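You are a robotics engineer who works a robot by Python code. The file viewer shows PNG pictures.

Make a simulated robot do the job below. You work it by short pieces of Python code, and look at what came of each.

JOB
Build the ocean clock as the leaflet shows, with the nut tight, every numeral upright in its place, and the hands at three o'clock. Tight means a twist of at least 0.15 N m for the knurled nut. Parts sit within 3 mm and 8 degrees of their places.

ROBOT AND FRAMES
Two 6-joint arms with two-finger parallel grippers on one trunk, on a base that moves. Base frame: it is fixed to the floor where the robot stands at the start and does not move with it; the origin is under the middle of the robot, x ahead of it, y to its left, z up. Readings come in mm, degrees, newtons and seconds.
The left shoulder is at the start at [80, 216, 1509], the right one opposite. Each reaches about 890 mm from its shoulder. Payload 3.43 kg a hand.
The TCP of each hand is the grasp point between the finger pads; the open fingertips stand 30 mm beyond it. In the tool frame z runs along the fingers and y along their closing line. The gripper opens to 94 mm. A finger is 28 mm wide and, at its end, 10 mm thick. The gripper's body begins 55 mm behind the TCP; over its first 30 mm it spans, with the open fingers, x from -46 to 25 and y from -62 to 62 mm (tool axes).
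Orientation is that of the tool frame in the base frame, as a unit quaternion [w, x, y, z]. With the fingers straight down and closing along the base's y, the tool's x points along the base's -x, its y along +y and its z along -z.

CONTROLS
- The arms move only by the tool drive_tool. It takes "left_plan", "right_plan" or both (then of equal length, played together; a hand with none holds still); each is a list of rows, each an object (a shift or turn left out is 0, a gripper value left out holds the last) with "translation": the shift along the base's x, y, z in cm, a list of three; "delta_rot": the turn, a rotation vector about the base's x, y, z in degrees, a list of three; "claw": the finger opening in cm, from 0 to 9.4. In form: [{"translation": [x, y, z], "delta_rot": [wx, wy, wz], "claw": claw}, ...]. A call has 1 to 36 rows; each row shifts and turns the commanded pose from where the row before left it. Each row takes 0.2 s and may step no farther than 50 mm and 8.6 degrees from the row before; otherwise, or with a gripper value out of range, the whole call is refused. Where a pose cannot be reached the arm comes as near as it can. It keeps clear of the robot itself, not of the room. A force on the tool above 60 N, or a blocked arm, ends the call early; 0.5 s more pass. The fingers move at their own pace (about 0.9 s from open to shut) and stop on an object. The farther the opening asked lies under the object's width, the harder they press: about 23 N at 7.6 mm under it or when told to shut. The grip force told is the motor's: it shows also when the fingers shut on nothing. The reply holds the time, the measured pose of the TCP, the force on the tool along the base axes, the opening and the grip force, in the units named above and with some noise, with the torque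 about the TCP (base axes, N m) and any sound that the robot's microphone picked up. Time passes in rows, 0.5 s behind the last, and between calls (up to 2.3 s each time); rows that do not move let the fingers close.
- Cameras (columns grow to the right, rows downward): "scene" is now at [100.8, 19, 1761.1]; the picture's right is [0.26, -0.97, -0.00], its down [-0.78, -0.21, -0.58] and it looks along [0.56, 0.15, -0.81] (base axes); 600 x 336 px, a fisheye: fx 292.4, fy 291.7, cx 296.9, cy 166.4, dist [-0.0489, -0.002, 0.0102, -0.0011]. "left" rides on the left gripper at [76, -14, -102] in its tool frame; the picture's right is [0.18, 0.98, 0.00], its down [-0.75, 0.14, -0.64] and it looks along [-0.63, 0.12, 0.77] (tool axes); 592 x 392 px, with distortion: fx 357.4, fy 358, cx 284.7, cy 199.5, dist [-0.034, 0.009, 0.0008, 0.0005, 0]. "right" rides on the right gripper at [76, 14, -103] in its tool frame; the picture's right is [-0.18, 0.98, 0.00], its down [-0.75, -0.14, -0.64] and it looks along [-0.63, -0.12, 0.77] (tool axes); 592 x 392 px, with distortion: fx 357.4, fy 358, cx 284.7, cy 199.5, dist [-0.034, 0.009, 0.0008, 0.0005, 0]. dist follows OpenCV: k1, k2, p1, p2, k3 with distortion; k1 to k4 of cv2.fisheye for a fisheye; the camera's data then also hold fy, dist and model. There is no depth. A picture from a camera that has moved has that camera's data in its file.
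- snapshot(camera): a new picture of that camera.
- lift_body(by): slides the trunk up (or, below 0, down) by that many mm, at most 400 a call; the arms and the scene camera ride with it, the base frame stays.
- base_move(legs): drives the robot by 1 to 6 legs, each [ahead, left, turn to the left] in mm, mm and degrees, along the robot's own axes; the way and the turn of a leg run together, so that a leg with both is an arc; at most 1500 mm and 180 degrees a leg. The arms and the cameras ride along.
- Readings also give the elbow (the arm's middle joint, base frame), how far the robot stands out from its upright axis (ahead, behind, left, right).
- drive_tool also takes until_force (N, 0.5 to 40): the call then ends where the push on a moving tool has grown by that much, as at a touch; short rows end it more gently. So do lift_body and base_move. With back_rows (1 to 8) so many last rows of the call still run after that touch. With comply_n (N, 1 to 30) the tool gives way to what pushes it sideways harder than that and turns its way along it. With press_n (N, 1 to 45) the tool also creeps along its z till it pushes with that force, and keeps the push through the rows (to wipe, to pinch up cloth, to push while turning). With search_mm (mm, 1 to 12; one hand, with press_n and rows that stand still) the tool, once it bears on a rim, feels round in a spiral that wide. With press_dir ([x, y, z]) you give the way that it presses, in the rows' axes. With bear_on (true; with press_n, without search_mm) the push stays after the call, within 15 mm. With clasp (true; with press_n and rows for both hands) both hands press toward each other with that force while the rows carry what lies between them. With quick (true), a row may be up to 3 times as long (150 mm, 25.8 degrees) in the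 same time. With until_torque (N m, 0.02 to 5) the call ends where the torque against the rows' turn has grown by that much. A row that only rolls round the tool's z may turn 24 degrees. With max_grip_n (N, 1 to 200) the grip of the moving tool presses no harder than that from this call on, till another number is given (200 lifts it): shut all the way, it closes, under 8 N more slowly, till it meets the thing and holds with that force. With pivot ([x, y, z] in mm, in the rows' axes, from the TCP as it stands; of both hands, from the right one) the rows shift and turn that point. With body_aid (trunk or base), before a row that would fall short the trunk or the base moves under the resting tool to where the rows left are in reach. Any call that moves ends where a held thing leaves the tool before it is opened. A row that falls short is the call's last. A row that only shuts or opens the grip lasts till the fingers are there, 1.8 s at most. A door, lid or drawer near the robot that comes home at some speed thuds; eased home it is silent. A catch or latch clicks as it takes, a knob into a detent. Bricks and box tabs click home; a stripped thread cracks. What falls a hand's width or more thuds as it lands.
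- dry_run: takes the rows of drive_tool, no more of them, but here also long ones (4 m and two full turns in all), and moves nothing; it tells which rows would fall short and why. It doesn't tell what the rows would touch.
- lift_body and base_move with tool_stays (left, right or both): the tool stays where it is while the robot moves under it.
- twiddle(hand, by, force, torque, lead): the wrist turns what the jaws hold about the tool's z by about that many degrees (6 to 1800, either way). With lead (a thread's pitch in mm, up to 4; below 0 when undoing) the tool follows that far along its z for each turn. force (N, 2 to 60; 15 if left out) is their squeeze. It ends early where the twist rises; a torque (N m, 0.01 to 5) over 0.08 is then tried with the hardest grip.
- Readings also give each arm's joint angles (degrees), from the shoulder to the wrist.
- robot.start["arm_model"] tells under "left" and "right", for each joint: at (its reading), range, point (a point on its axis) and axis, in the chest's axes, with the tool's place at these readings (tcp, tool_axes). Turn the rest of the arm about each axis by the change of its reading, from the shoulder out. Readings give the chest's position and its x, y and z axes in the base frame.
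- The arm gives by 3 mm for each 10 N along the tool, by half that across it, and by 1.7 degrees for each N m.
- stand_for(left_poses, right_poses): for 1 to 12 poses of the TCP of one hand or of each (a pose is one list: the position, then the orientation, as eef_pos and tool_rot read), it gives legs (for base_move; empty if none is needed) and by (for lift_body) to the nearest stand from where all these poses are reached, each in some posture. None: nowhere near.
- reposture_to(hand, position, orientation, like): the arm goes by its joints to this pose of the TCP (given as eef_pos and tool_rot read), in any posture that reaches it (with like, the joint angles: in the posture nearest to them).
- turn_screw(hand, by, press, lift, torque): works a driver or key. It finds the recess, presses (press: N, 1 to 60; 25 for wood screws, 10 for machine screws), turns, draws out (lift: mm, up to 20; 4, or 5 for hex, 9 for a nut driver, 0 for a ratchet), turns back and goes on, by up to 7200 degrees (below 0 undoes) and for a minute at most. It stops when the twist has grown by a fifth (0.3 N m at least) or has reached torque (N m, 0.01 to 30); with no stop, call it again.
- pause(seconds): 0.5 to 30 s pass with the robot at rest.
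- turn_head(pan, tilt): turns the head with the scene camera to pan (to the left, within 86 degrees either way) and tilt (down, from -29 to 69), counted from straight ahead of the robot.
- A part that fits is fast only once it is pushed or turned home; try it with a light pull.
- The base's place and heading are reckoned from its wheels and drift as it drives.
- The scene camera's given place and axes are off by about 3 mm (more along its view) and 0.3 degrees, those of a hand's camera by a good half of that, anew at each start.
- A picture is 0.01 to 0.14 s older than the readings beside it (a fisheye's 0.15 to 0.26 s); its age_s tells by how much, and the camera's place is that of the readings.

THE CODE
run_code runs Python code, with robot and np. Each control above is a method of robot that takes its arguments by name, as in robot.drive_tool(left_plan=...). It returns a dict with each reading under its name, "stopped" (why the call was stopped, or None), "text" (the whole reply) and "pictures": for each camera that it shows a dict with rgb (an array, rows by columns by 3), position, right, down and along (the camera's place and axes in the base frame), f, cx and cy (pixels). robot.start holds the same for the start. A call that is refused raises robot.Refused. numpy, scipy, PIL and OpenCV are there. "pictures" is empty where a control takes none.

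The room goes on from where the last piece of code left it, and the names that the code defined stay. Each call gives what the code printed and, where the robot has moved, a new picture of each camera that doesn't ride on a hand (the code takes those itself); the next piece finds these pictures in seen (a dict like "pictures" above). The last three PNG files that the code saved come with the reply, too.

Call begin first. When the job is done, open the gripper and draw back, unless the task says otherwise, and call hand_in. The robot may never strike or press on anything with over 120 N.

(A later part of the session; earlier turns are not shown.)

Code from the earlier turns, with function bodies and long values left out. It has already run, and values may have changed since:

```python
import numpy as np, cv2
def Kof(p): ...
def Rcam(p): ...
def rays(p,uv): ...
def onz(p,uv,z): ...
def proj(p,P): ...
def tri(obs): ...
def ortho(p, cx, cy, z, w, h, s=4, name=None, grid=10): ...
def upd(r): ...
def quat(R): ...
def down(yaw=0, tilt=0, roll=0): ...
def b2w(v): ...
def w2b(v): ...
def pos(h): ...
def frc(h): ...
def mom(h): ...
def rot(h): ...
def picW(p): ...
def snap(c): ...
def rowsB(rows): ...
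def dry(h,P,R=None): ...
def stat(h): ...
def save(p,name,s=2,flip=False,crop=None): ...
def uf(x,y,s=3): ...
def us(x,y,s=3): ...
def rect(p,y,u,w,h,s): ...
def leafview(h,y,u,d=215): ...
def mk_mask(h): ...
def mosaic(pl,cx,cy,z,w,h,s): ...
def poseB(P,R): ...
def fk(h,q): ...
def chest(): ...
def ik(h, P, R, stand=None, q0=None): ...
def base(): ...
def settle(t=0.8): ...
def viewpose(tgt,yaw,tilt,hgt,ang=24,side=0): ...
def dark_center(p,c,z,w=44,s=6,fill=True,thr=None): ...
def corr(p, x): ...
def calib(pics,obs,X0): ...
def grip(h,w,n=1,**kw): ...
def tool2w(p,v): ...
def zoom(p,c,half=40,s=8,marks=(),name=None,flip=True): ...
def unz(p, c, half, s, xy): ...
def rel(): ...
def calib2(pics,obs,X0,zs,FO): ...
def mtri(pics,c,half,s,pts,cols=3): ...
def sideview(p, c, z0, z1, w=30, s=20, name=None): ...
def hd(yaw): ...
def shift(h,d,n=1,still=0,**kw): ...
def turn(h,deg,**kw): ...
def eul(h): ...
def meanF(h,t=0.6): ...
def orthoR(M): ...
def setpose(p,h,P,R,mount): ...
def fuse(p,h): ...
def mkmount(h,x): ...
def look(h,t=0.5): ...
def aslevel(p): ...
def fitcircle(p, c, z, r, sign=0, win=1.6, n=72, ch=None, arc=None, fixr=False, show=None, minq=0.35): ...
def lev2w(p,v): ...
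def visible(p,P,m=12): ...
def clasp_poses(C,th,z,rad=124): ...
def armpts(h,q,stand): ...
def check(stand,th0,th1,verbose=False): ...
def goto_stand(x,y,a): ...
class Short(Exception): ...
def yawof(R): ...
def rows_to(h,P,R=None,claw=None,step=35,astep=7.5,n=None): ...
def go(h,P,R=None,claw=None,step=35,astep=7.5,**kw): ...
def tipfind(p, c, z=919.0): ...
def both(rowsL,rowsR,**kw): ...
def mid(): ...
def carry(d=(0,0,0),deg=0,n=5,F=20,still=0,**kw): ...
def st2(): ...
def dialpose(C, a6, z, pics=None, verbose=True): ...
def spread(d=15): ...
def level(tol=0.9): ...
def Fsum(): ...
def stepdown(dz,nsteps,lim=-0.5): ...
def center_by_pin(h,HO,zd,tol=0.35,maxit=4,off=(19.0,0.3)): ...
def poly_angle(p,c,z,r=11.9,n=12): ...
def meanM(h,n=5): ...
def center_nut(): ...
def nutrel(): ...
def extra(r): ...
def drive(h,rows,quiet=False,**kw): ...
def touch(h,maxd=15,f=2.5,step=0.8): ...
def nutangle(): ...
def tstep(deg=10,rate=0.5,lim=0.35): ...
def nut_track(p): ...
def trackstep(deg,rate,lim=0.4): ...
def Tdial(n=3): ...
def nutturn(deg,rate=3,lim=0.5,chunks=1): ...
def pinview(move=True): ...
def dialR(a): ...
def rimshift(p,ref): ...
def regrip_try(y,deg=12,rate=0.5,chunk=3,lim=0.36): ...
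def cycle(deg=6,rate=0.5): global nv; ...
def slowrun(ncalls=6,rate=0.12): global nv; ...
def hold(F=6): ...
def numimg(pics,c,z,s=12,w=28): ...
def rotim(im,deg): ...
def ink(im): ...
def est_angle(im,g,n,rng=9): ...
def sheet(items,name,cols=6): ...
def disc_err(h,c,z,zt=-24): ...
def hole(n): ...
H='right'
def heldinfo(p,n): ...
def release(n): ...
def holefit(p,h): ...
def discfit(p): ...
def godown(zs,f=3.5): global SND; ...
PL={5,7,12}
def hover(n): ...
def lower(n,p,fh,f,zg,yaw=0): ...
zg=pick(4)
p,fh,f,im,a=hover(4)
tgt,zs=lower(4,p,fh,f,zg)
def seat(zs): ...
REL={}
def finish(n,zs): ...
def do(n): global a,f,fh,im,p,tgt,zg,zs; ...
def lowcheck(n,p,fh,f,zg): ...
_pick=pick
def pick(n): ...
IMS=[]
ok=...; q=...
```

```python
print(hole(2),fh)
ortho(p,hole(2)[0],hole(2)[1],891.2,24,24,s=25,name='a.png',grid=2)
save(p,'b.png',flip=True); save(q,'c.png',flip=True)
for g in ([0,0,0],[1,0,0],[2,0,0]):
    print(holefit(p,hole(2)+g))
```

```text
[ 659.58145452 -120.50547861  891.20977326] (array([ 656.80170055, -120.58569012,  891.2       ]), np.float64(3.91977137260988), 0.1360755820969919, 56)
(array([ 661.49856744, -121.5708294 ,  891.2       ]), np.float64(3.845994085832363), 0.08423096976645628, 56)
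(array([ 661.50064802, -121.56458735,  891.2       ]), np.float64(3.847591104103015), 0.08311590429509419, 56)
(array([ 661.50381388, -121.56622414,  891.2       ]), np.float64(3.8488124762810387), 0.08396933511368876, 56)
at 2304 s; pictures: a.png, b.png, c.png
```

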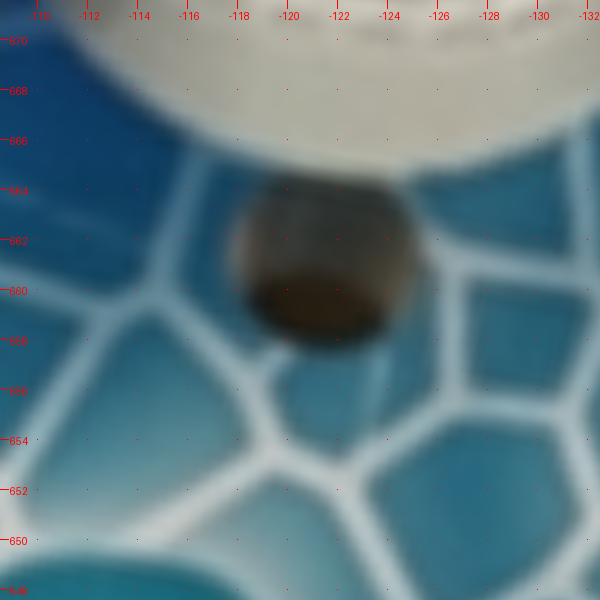

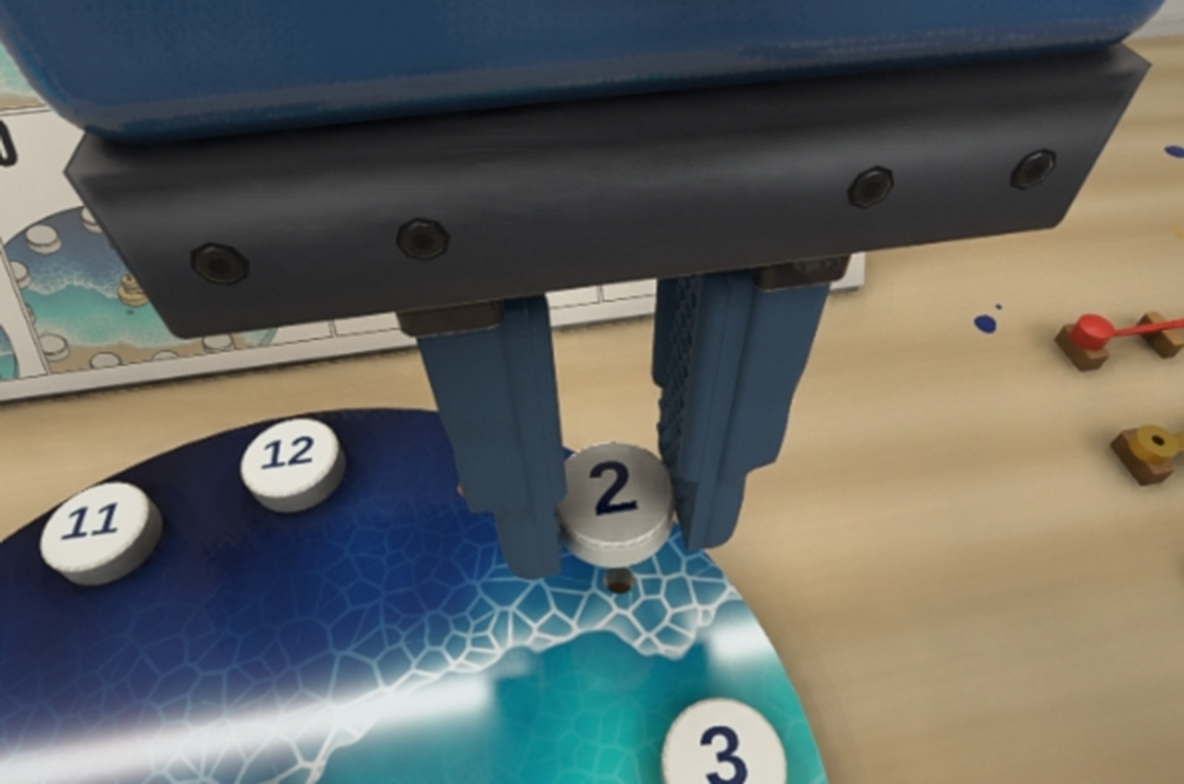

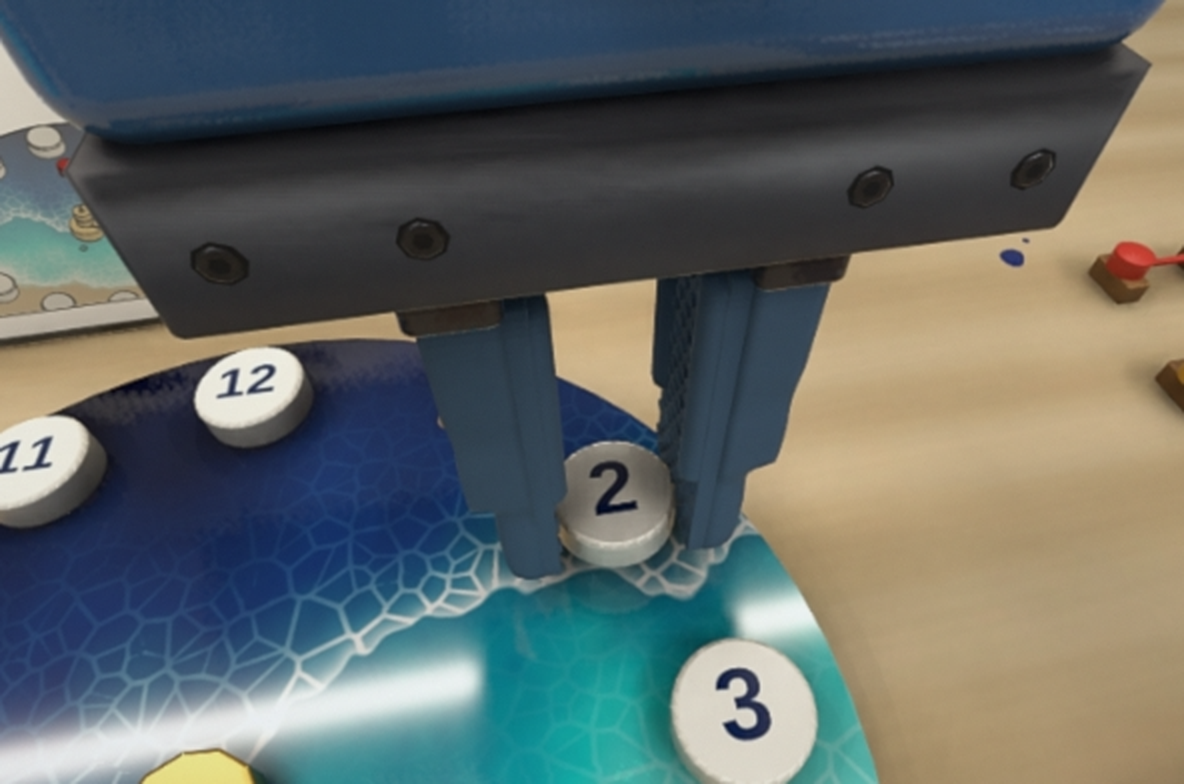

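```python
fh=holefit(p,hole(2)+[1.5,0,0])
shift(H,[0,0,2.0])
tgt,zs=lower(2,p,fh,f,zg)
if SND: finish(2,zs); save(REL[2],'a.png',flip=True)
else: e,q=lowcheck(2,p,fh,f,zg)
def hover(n):
    h=hole(n)
    go(H,[575,-215,975],down(0),step=35)
    if h[1]>-100: go(H,[h[0]+1.5,h[1],975 if h[0]>540 else 964],down(0),step=35)
    go(H,[h[0]+5,h[1],961],down(0),step=25)
    p=look(H)
    fs=[holefit(p,h+[d,0,0]) for d in(0,1.5,3)]
    fh=min(fs,key=lambda f:f[2]+abs(f[1]-3.85)*0.5+(72-f[3])*0.005); f=discfit(p)
    im=ortho(aslevel(p),f[0][0],f[0][1],-25.4,28,28,s=12).astype(np.float32).mean(2); im/=np.percentile(im,75); a=est_angle(im,0,n)
    print('hole',(fh[0]-h).round(2),np.round(fh[1:],2),'disc',f[0].round(2),round(f[2],2),'angle',a,'tcp',(p['P']-h).round(1))
    assert fh[2]<0.12 and fh[3]>60 and abs(fh[1]-3.85)<0.35 and f[2]<0.2
    return p,fh,f,im,a
```

```text
low err [1.07 0.26]
  low err [1.16 0.23]
stopped True above seat 8.8 [ 0.  -0.8  1. ] [ 663.7 -118.2  931.2]
  final-tgt [0.15 2.48]
   want shift [-0.05 -1.84] F [0.2 0.6 1.4]
at 2309 s; pictures: scene
```

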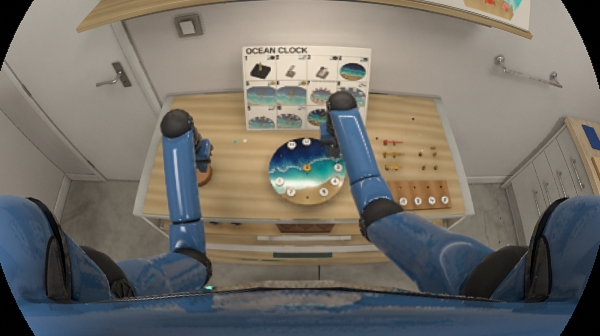

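```python
shift(H,[0,0,1.2]); shift(H,[0,-1.9,0]); settle(0.5); print(pos(H)[:2]-tgt)
if godown(zs): finish(2,zs); save(REL[2],'a.png',flip=True)
else: e,q=lowcheck(2,p,fh,f,zg)
```

```text
[ 0.43815085 -0.01009479]
  ! heard: snap
stopped True above seat 1.6 [-1.8  0.4  1.1] [ 662.5 -120.5  924. ]
pressed [-1.4  0.7  4.9] 1.6
pulled [-0.3  0.1 -1.4] 0.0
at 2326 s; pictures: scene, a.png
```

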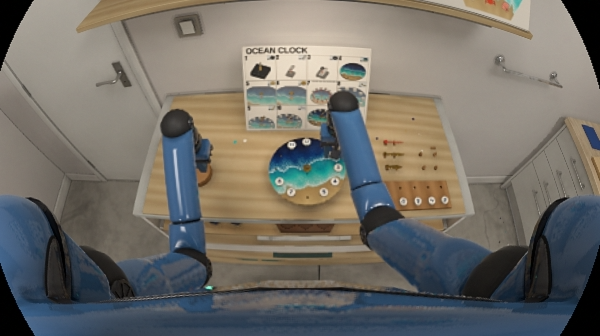

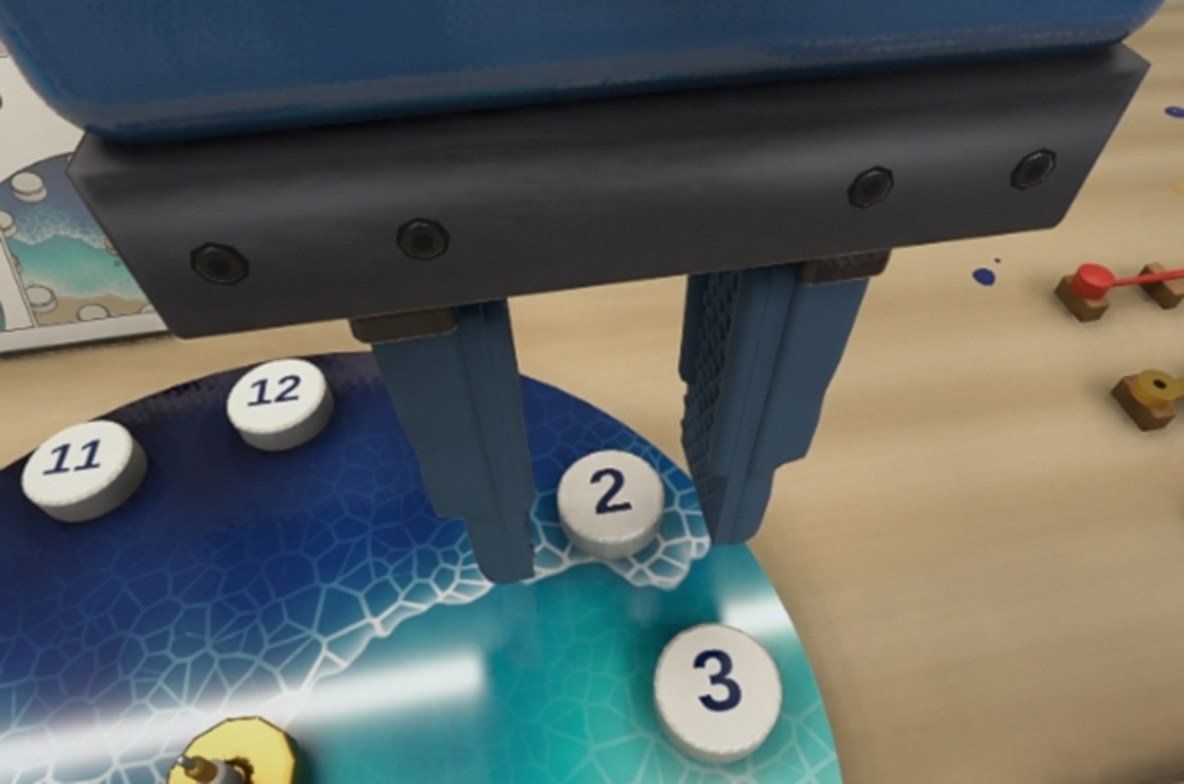

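```python
def place(n):
    global tgt,zs
    tgt,zs=lower(n,p,fh,f,zg)
    for k in range(2):
        if SND or pos(H)[2]-zs<4: break
        e,q=lowcheck(n,p,fh,f,zg)
        e=0.5*e+0.5*(tgt-pos(H)[:2])
        shift(H,[0,0,1.2]); shift(H,[e[0],e[1],0]); godown(zs)
    if SND: finish(n,zs)
    return SND
def fetch(n):
    global p,fh,f,im,a,zg
    print('--- numeral',n)
    zg=pick(n)
    p,fh,f,im,a=hover(n); IMS.append((im,0,str(n)))
    if n not in (6,9): assert abs(a)<3.5
IMS=[]
for n in (10,1):
    fetch(n)
    if not place(n): save(look(H),'a.png',flip=True); break
    save(REL[n],'n%d.png'%n,flip=True)
sheet(IMS,'b.png',len(IMS))
```

```text
--- numeral 10
err [-1.51  2.25] 0.04
err [-0.02 -0.  ] 0.05 [ 505.5 -339.4  902.9]
right pos [ 505.  -339.4  902.7] eul [61.5 -0.2  0.1] F [0.2 0.3 0.7] M [-0.01  0.01  0.04] w 24.5 gf 13.1 j [18.9, 2.0, 0.0, 99.3, 0.2, -101.4, -79.8] t 2335.6
hole [ 1.58  0.85 -0.01] [3.95e+00 4.00e-02 7.20e+01] disc [  0.25  -0.09 -25.4 ] 0.05 angle -0.25 tcp [ 4.5  0.5 67.9]
  low err [-0.13  0.19]
stopped True above seat 8.0 [0.3 0.3 0.9] [662.1  48.9 929.8]
  final-tgt [-1.    1.56]
   want shift [ 0.97 -2.12] F [-0.1 -0.1 -0.2]
stopped True above seat 5.4 [-2.2  1.3 -0.8] [664.8  47.3 927.2]
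   want shift [-1.26  0.14] F [-2.2 -0.4 -0.2]
  ! heard: snap
stopped False above seat -0.7 [0.8 0.  2.3] [664.2  46.8 921.1]
pressed [ 1.1 -0.4  4.3] -0.7
pulled [ 0.4 -0.7 -2.7] 0.5
--- numeral 1
err [-0.01  0.83] 0.05
err [ 0.54 -0.23] 0.05 [ 504.4 -442.7  906.5]
err [ 0.14 -0.44] 0.05 [ 504.1 -445.   903.4]
right pos [ 504.1 -445.4  903.3] eul [55.7  0.1  0.1] F [-0.2 -0.5 -0.3] M [ 0.01 -0.01  0.  ] w 25.0 gf 13.2 j [32.6, 9.1, 0.0, 90.8, 0.0, -99.9, -87.8] t 2379.7
hole [ 2.91  0.52 -0.01] [ 3.9   0.09 72.  ] disc [  0.66  -0.41 -25.4 ] 0.1 angle -0.25 tcp [ 4.9  1.9 69.3]
  low err [0.56 0.51]
  ! heard: snap
stopped True above seat 0.2 [0.4 0.6 1.2] [700.2 -84.9 922.5]
  final-tgt [ 0.78 -0.94]
pressed [-0.   0.4  3.9] 0.2
pulled [ 0.4  0.6 -2.8] -0.1
at 2406 s; pictures: scene, n10.png, n1.png, b.png
```

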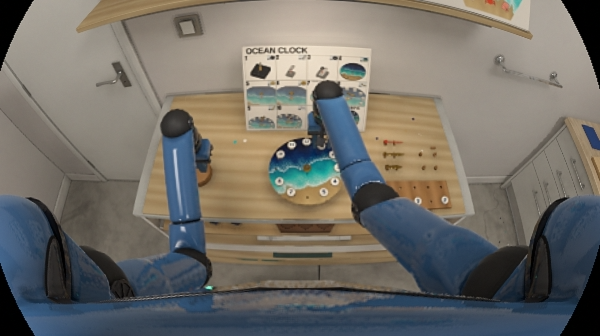

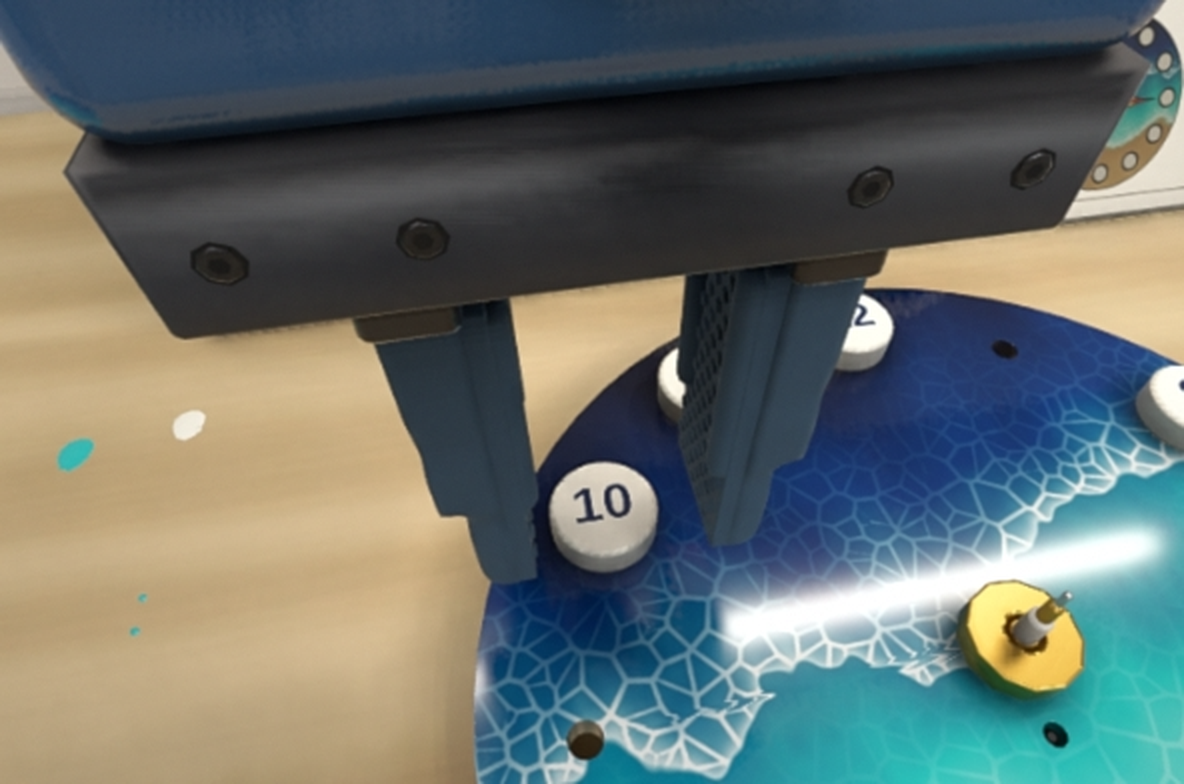

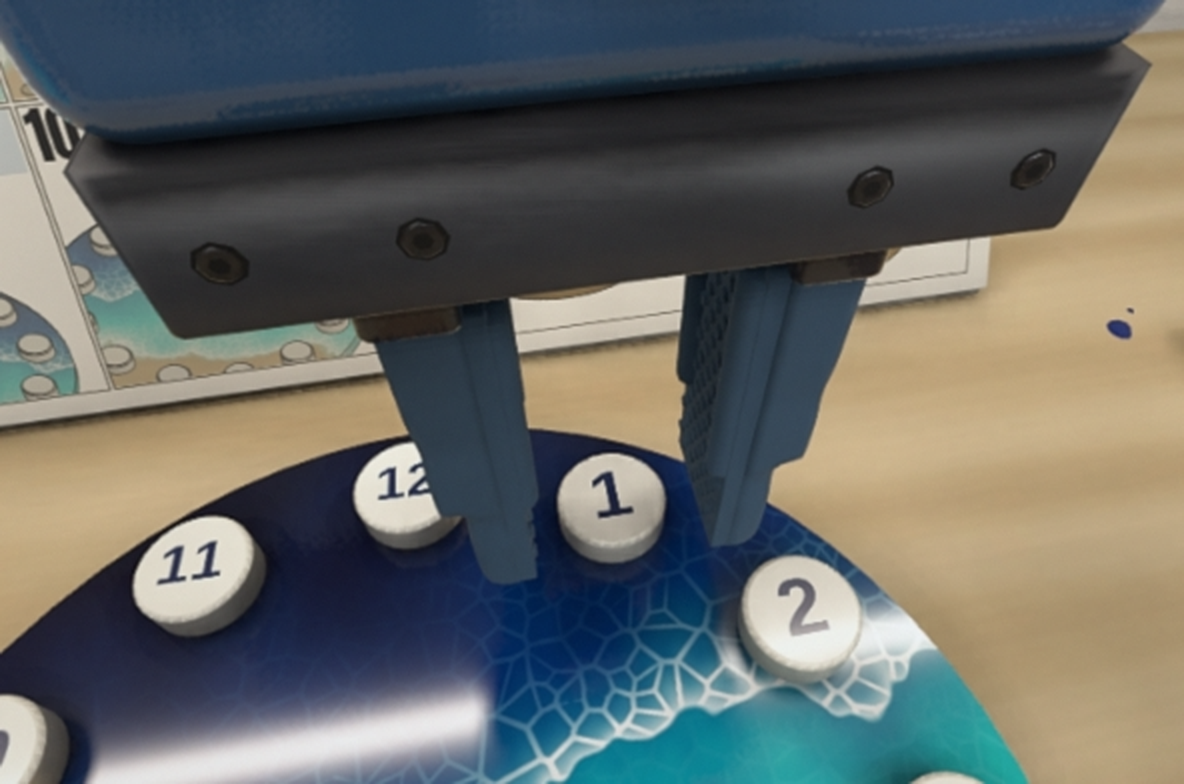

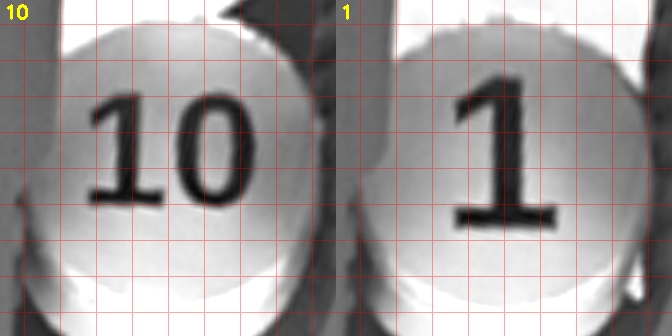

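```python
IMS=[]
fetch(9); save(p,'a.png',flip=True); sheet(IMS,'b.png',1)
```

```text
--- numeral 9
err [ 0.67 -1.44] 0.09
err [-0.15  1.85] 0.09 [ 504.7 -394.7  903.9]
err [-0.45 -0.21] 0.05 [ 505.4 -394.2  902.7]
err [ 0.71 -0.2 ] 0.08 [ 504.8 -392.8  904. ]
err [-0.45 -0.2 ] 0.1 [ 505.6 -393.5  903.6]
right pos [ 505.5 -393.5  903.5] eul [-4.4  0.1  0.1] F [-0.4 -0.5  0.2] M [ 0.01 -0.05 -0.03] w 24.4 gf 13.7 j [26.3, 5.5, 0.0, 95.5, 0.1, -101.1, -21.5] t 2419.0
hole [ 2.11  0.27 -0.01] [3.79e+00 4.00e-02 7.20e+01] disc [ -0.25  -0.65 -25.4 ] 0.05 angle 0.5 tcp [ 6.3 -0.5 69.2]
at 2428 s; pictures: scene, a.png, b.png
```

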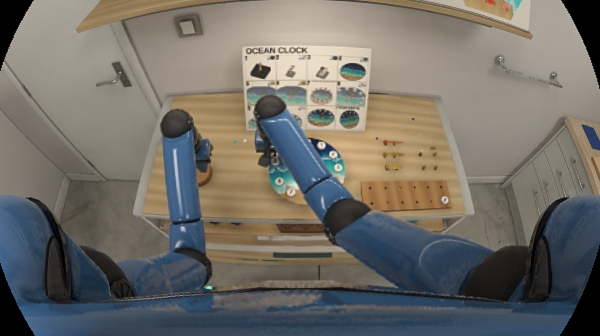

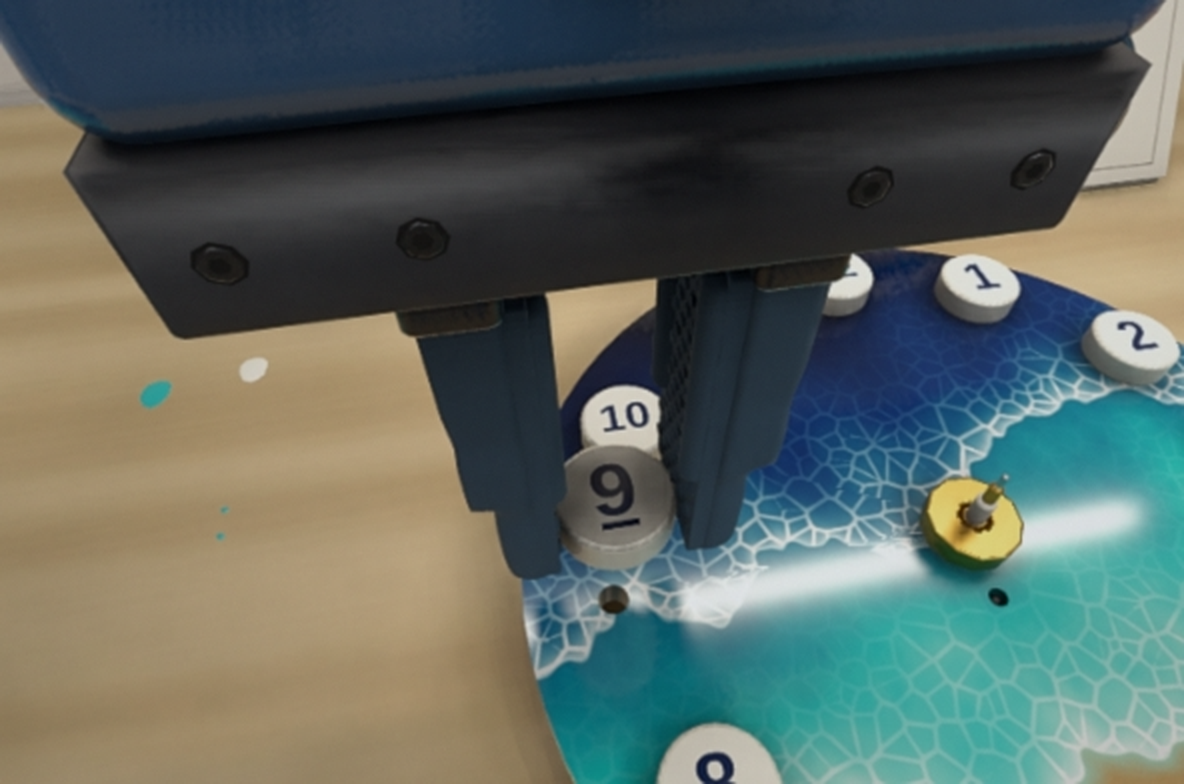

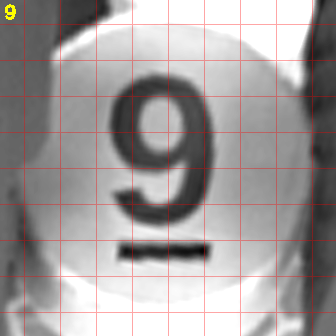

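```python
f=(np.array([f[0][0],-0.2,f[0][2]]),)+f[1:]
ok=place(9); assert ok
save(REL[9],'n9.png',flip=True)
IMS=[]
fetch(6); save(p,'a.png',flip=True); sheet(IMS,'b.png',1)
```

```text
low err [ 0.91 -1.05]
  low err [-0.93  0.02]
stopped True above seat 5.8 [-0.4 -0.4 -1.2] [615.4  60.8 928.3]
  final-tgt [-0.2   1.19]
   want shift [ 0.44 -1.17] F [-2.2 -0.2 -1.1]
stopped True above seat 4.8 [-0.5  0.  -0.5] [614.5  58.4 927.3]
   want shift [1.22 1.01] F [-0.4  0.9 -1. ]
stopped True above seat 7.8 [-0.8 -0.1  1. ] [617.2  60.6 930.3]
Traceback (most recent call last):
  File "code155", line 2, in <module>
    ok=place(9); assert ok
                        ^^
AssertionError
at 2439 s; pictures: scene
```

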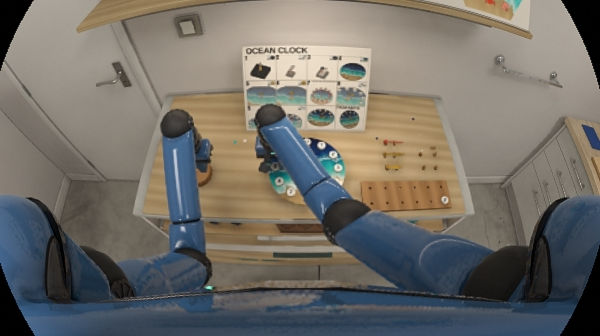

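```python
shift(H,[0,0,1.2]); settle(0.5); e=np.array([614.7,59.4])-pos(H)[:2]; print(e)
shift(H,[e[0],e[1],0]); settle(0.5); stat(H)
for k in range(3):
    if godown(zs,4) or pos(H)[2]-zs>6.6: break
if SND: finish(9,zs); save(REL[9],'n9.png',flip=True)
```

```text
[-2.14604471  0.59245686]
right pos [613.4  60.3 930.7] eul [0.  0.2 0. ] F [-0.7 -0.1 -0.3] M [ 0.    0.   -0.01] w 24.4 gf 13.1 j [-31.3, 31.7, 0.0, 61.9, 0.1, -93.6, 31.9] t 2440.8
  ! heard: snap
stopped False above seat 1.3 [-0.5 -2.7  3.3] [614.4  59.2 923.8]
pressed [-0.9 -3.2  5.8] 1.3
pulled [-0.4 -1.2 -1.9] -0.6
at 2457 s; pictures: scene, n9.png
```

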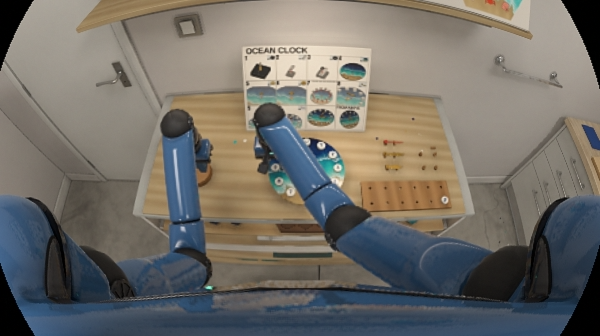

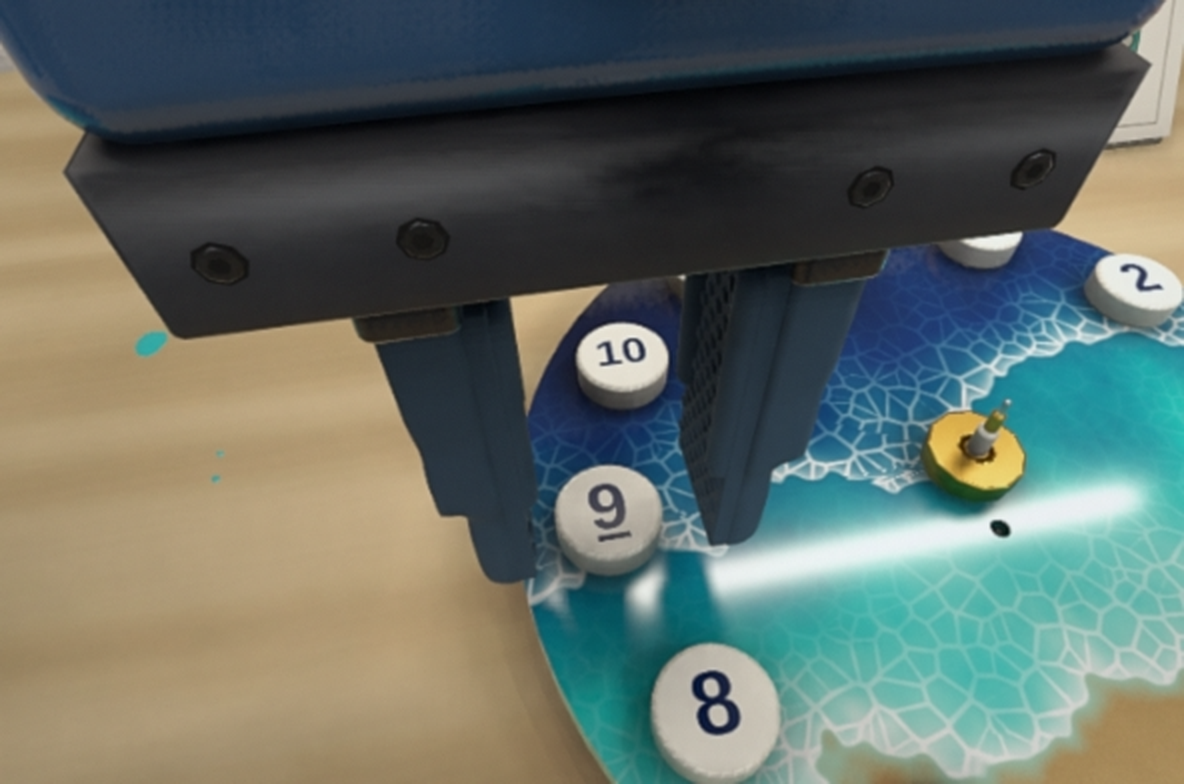

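```python
def place(n):
    global tgt,zs
    tgt,zs=lower(n,p,fh,f,zg)
    for k in range(4):
        if SND: break
        if pos(H)[2]-zs<6.3: godown(zs,4); continue
        e,q=lowcheck(n,p,fh,f,zg)
        e=0.5*e+0.5*(tgt-pos(H)[:2])
        shift(H,[0,0,1.2]); shift(H,[e[0]*.8,e[1]*.8,0]); godown(zs)
    if SND: finish(n,zs)
    return SND
IMS=[]
fetch(6); save(p,'a.png',flip=True); sheet(IMS,'b.png',1)
assert abs(a)<3.5
if place(6): save(REL[6],'n6.png',flip=True)
```

```text
--- numeral 6
err [0.24 1.35] 0.05
err [-1.1   0.18] 0.05 [ 506.2 -498.8  902.9]
err [ 0.42 -0.01] 0.09 [ 505.4 -498.5  903.9]
right pos [ 504.5 -499.   904. ] eul [-33.4   0.3   0.2] F [-0.  -0.3  0.6] M [-0.01 -0.04 -0.05] w 24.5 gf 13.1 j [38.6, 14.4, 0.0, 83.8, 0.1, -98.3, -4.7] t 2468.6
hole [ 0.71  0.41 -0.01] [3.83e+00 4.00e-02 7.20e+01] disc [  1.16  -0.15 -25.4 ] 0.18 angle 0.0 tcp [ 5.6 -0.6 69.3]
  low err [-2.52  0.39]
  low err [ 0.11 -0.57]
stopped True above seat 5.7 [-0.6  0.1 -0.3] [516.4 -35.7 928.5]
  final-tgt [-0.29  1.18]
  ! heard: snap
stopped False above seat 1.1 [-1.5  0.3  3.5] [517.4 -36.9 923.9]
pressed [-2.9 -0.2  5.1] 1.1
pulled [-3.2  1.1 -1.3] 0.0
at 2495 s; pictures: scene, a.png, b.png, n6.png
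```

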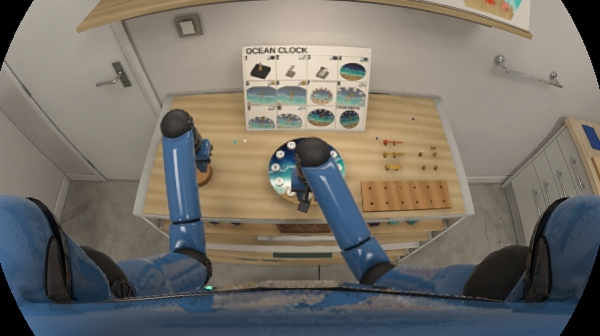

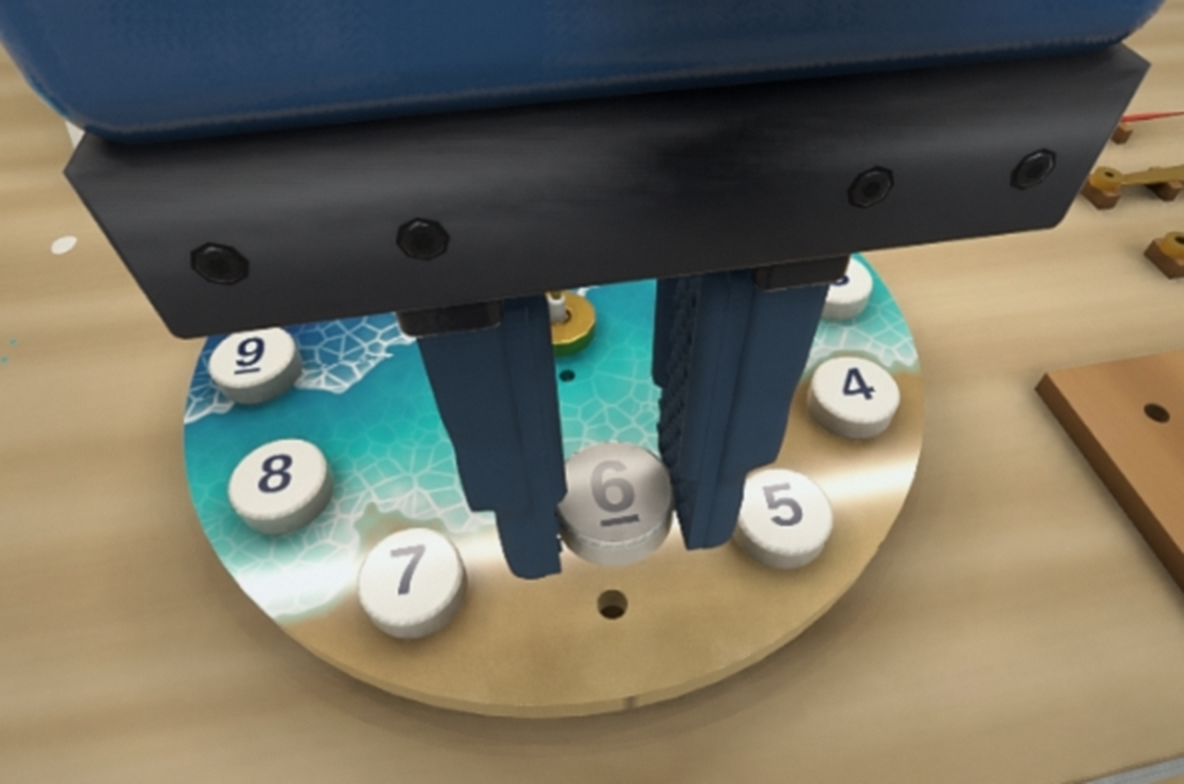

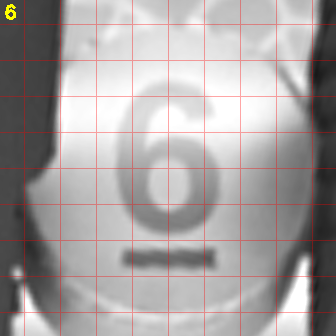

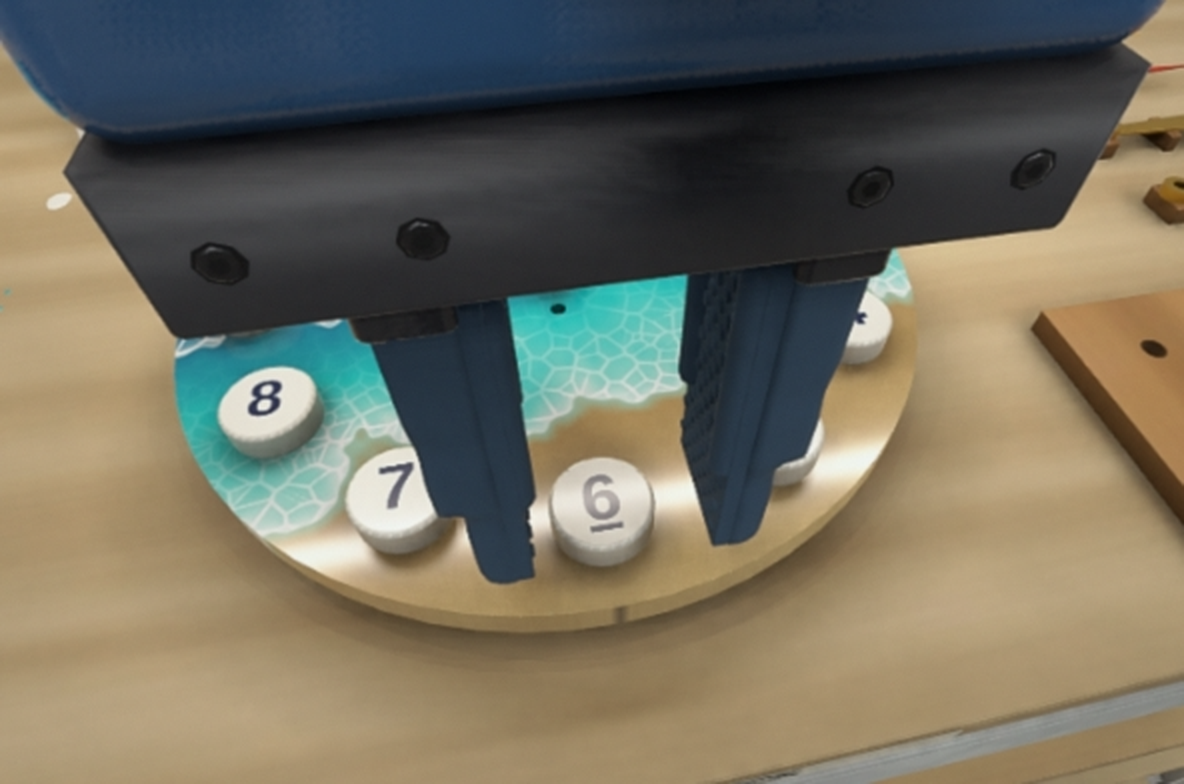

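```python
go(H,[520,-37,962],down(0),step=15)
go(H,[640,-37,1010],down(0),claw=94,step=30); o1=look(H)
go(H,[690,-37,1010],down(0),step=30); o2=look(H)
ortho(o1,612,-37,900,260,260,s=4,name='a.png',grid=20)
go(H,[660,-335,975],down(0),step=35); h1=look(H)
go(H,[640,-335,935],down(0),step=20); h2=look(H)
go(H,[700,-335,935],down(0),step=20); h3=look(H); stat(H)
ortho(h2,650,-345,877,130,100,s=8,name='b.png'); ortho(h3,710,-345,877,130,100,s=8,name='c.png')
```

```text
right pos [ 700.1 -334.7  936.3] eul [-0.1 -0.1  0.1] F [0.7 0.2 0.1] M [-0.01  0.01  0.02] w 93.8 gf 0.0 j [12.0, 34.5, 0.0, 58.0, 0.2, -92.4, -11.5] t 2506.4
at 2506 s; pictures: scene, a.png, b.png, c.png
```

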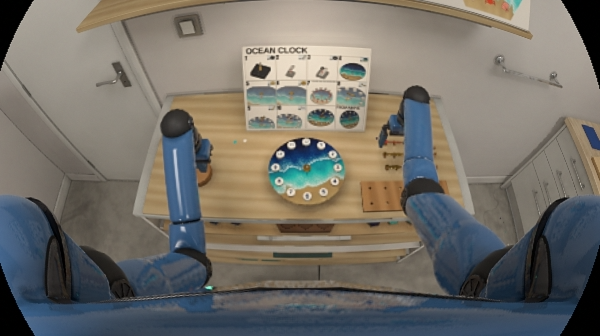

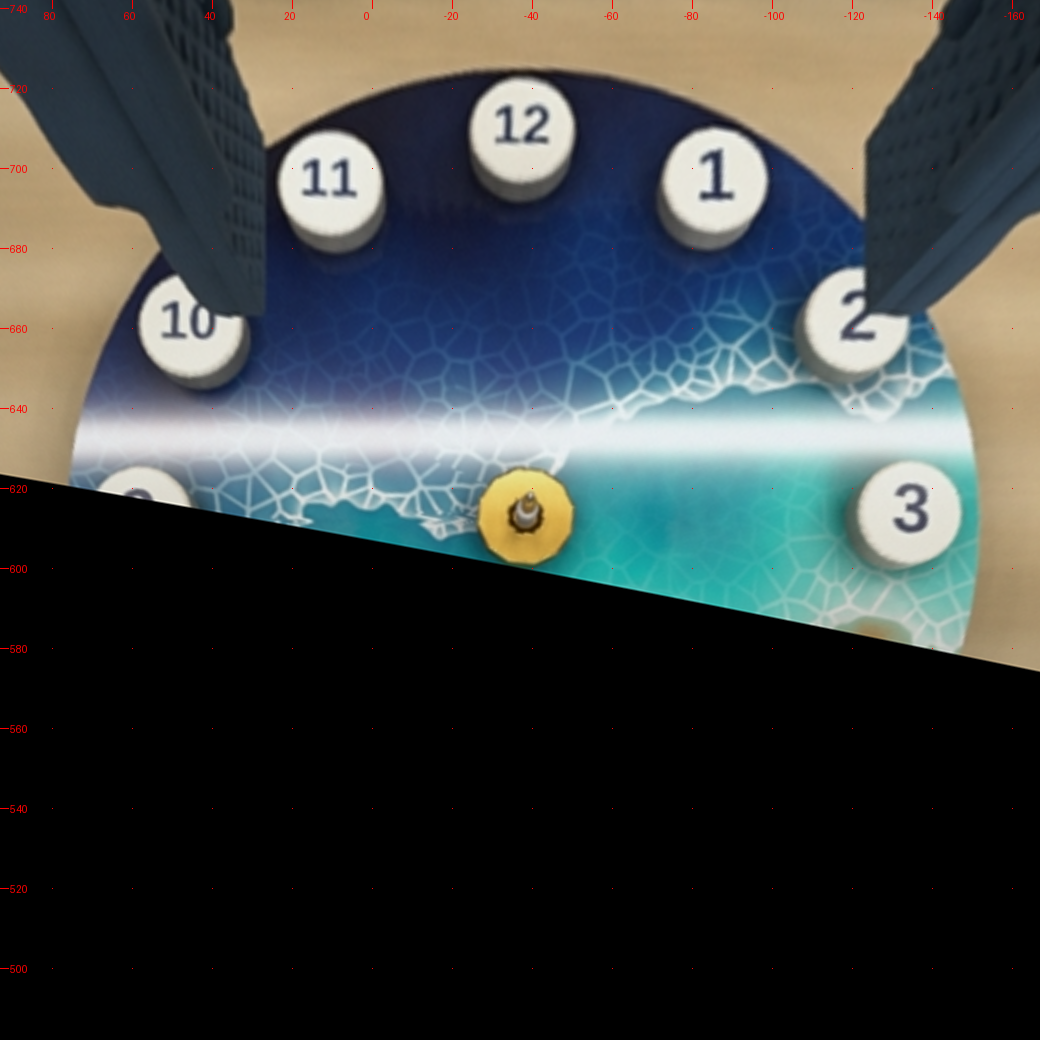

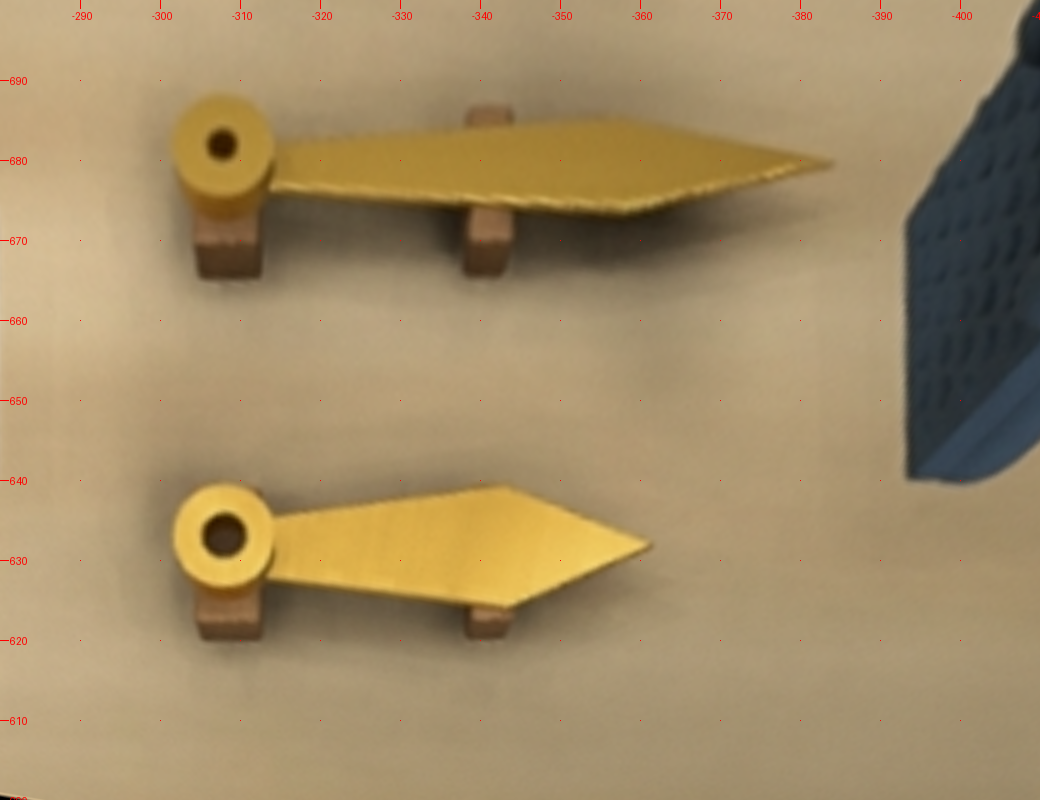

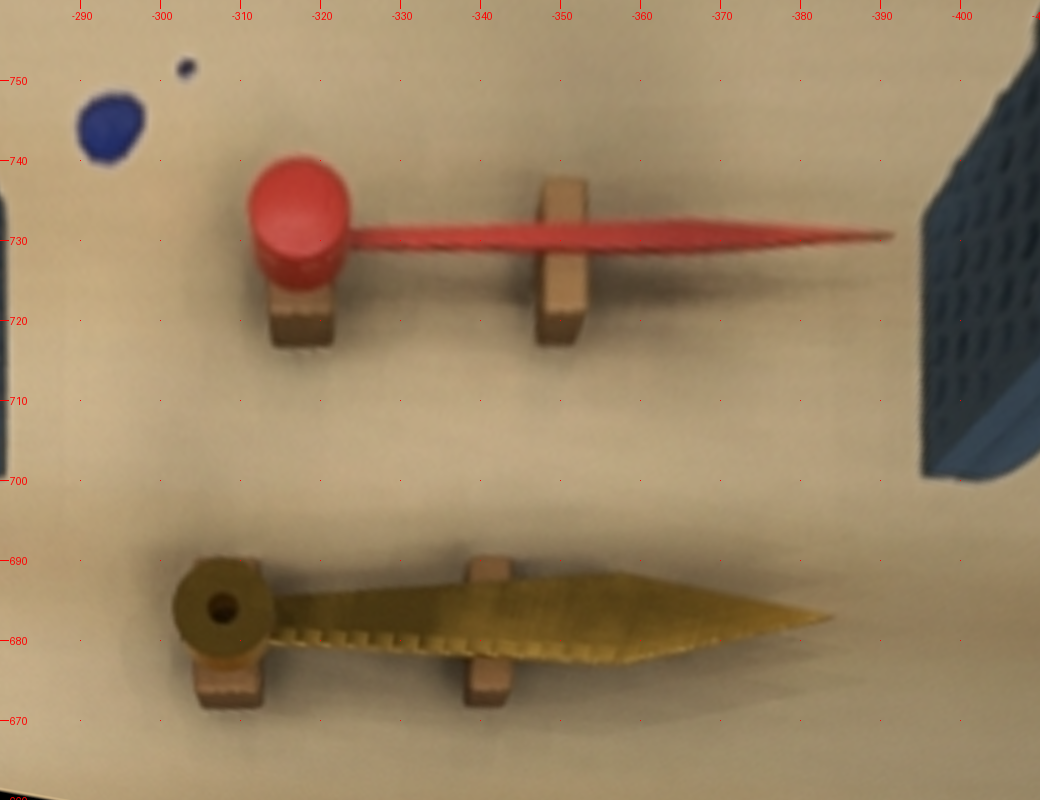

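```python
print(ik(H,[580,-325,925],down(0,48)))
go(H,[620,-330,960],down(0,20),step=25)
go(H,[580,-325,925],down(0,48),step=20,until_force=4); s1=look(H); stat(H)
go(H,[585,-325,915],down(0,48),step=10,until_force=4); s2=look(H); stat(H)
save(s2,'a.png',flip=True)
# hub tops by triangulation
def hubfit(p,c,z,r,sign): return fitcircle(p,c,z,r,sign=sign,win=1.5)
HUB={}
for nm,c,r,pics in (('hour',[633,-308],2.8,[h1,h2]),('min',[682,-308],1.9,[h1,h2,h3])):
    ob=[]
    for q in pics:
        c0=np.array(c,float)
        best=min((hubfit(q,c0+[d,0],877,r,1) for d in(-2,-1,0,1,2)),key=lambda f:f[2]+abs(f[1]-r)); print(nm,best)
        ob.append((q,proj(q,best[0])[0]))
    print(tri(ob))
sideview(s2,[633,-308],858,892,w=40,s=24,name='b.png')
```

```text
(0.0, array([ 21., -10.,   0., 104.,  20., -49., -27.]), array([ 128., -215., 1080.]))
right pos [ 580.6 -325.   921.6] eul [ -0.2 -48.    0.2] F [ 0.2  0.8 -0.1] M [-0.05  0.02 -0.01] w 93.8 gf 0.0 j [20.6, -10.2, 0.0, 103.4, 19.8, -48.7, -26.9] t 2511.4
right pos [ 585.1 -324.2  916.8] eul [ -0.2 -48.    0.2] F [-0.4 -0.3  0.1] M [-0.02 -0.01  0.  ] w 93.8 gf 0.0 j [20.3, -9.4, 0.0, 101.7, 19.8, -47.7, -27.0] t 2512.7
hour (array([ 633.69003775, -308.54296001,  877.        ]), np.float64(2.8130202219912515), 0.0006390746369926426, 72)
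hour (array([ 633.10835927, -307.98779107,  877.        ]), np.float64(2.8006214012405715), 0.0031227209278303913, 72)
(array([ 634.68245077, -307.98602024,  873.26025419]), [0.26, 0.26])
min (array([ 682.99283189, -308.39141645,  877.        ]), np.float64(1.875709421159693), 0.0355549373436429, 72)
min (array([ 681.92691991, -307.73096937,  877.        ]), np.float64(1.8781526401589017), 0.039509820598153333, 72)
min (array([ 684.03494418, -307.80955905,  877.        ]), np.float64(1.932137085354973), 0.04266687538288805, 72)
(array([ 686.220426  , -307.51106547,  870.9871966 ]), [0.42, 0.22, 0.21])
at 2513 s; pictures: scene, a.png, b.png
```

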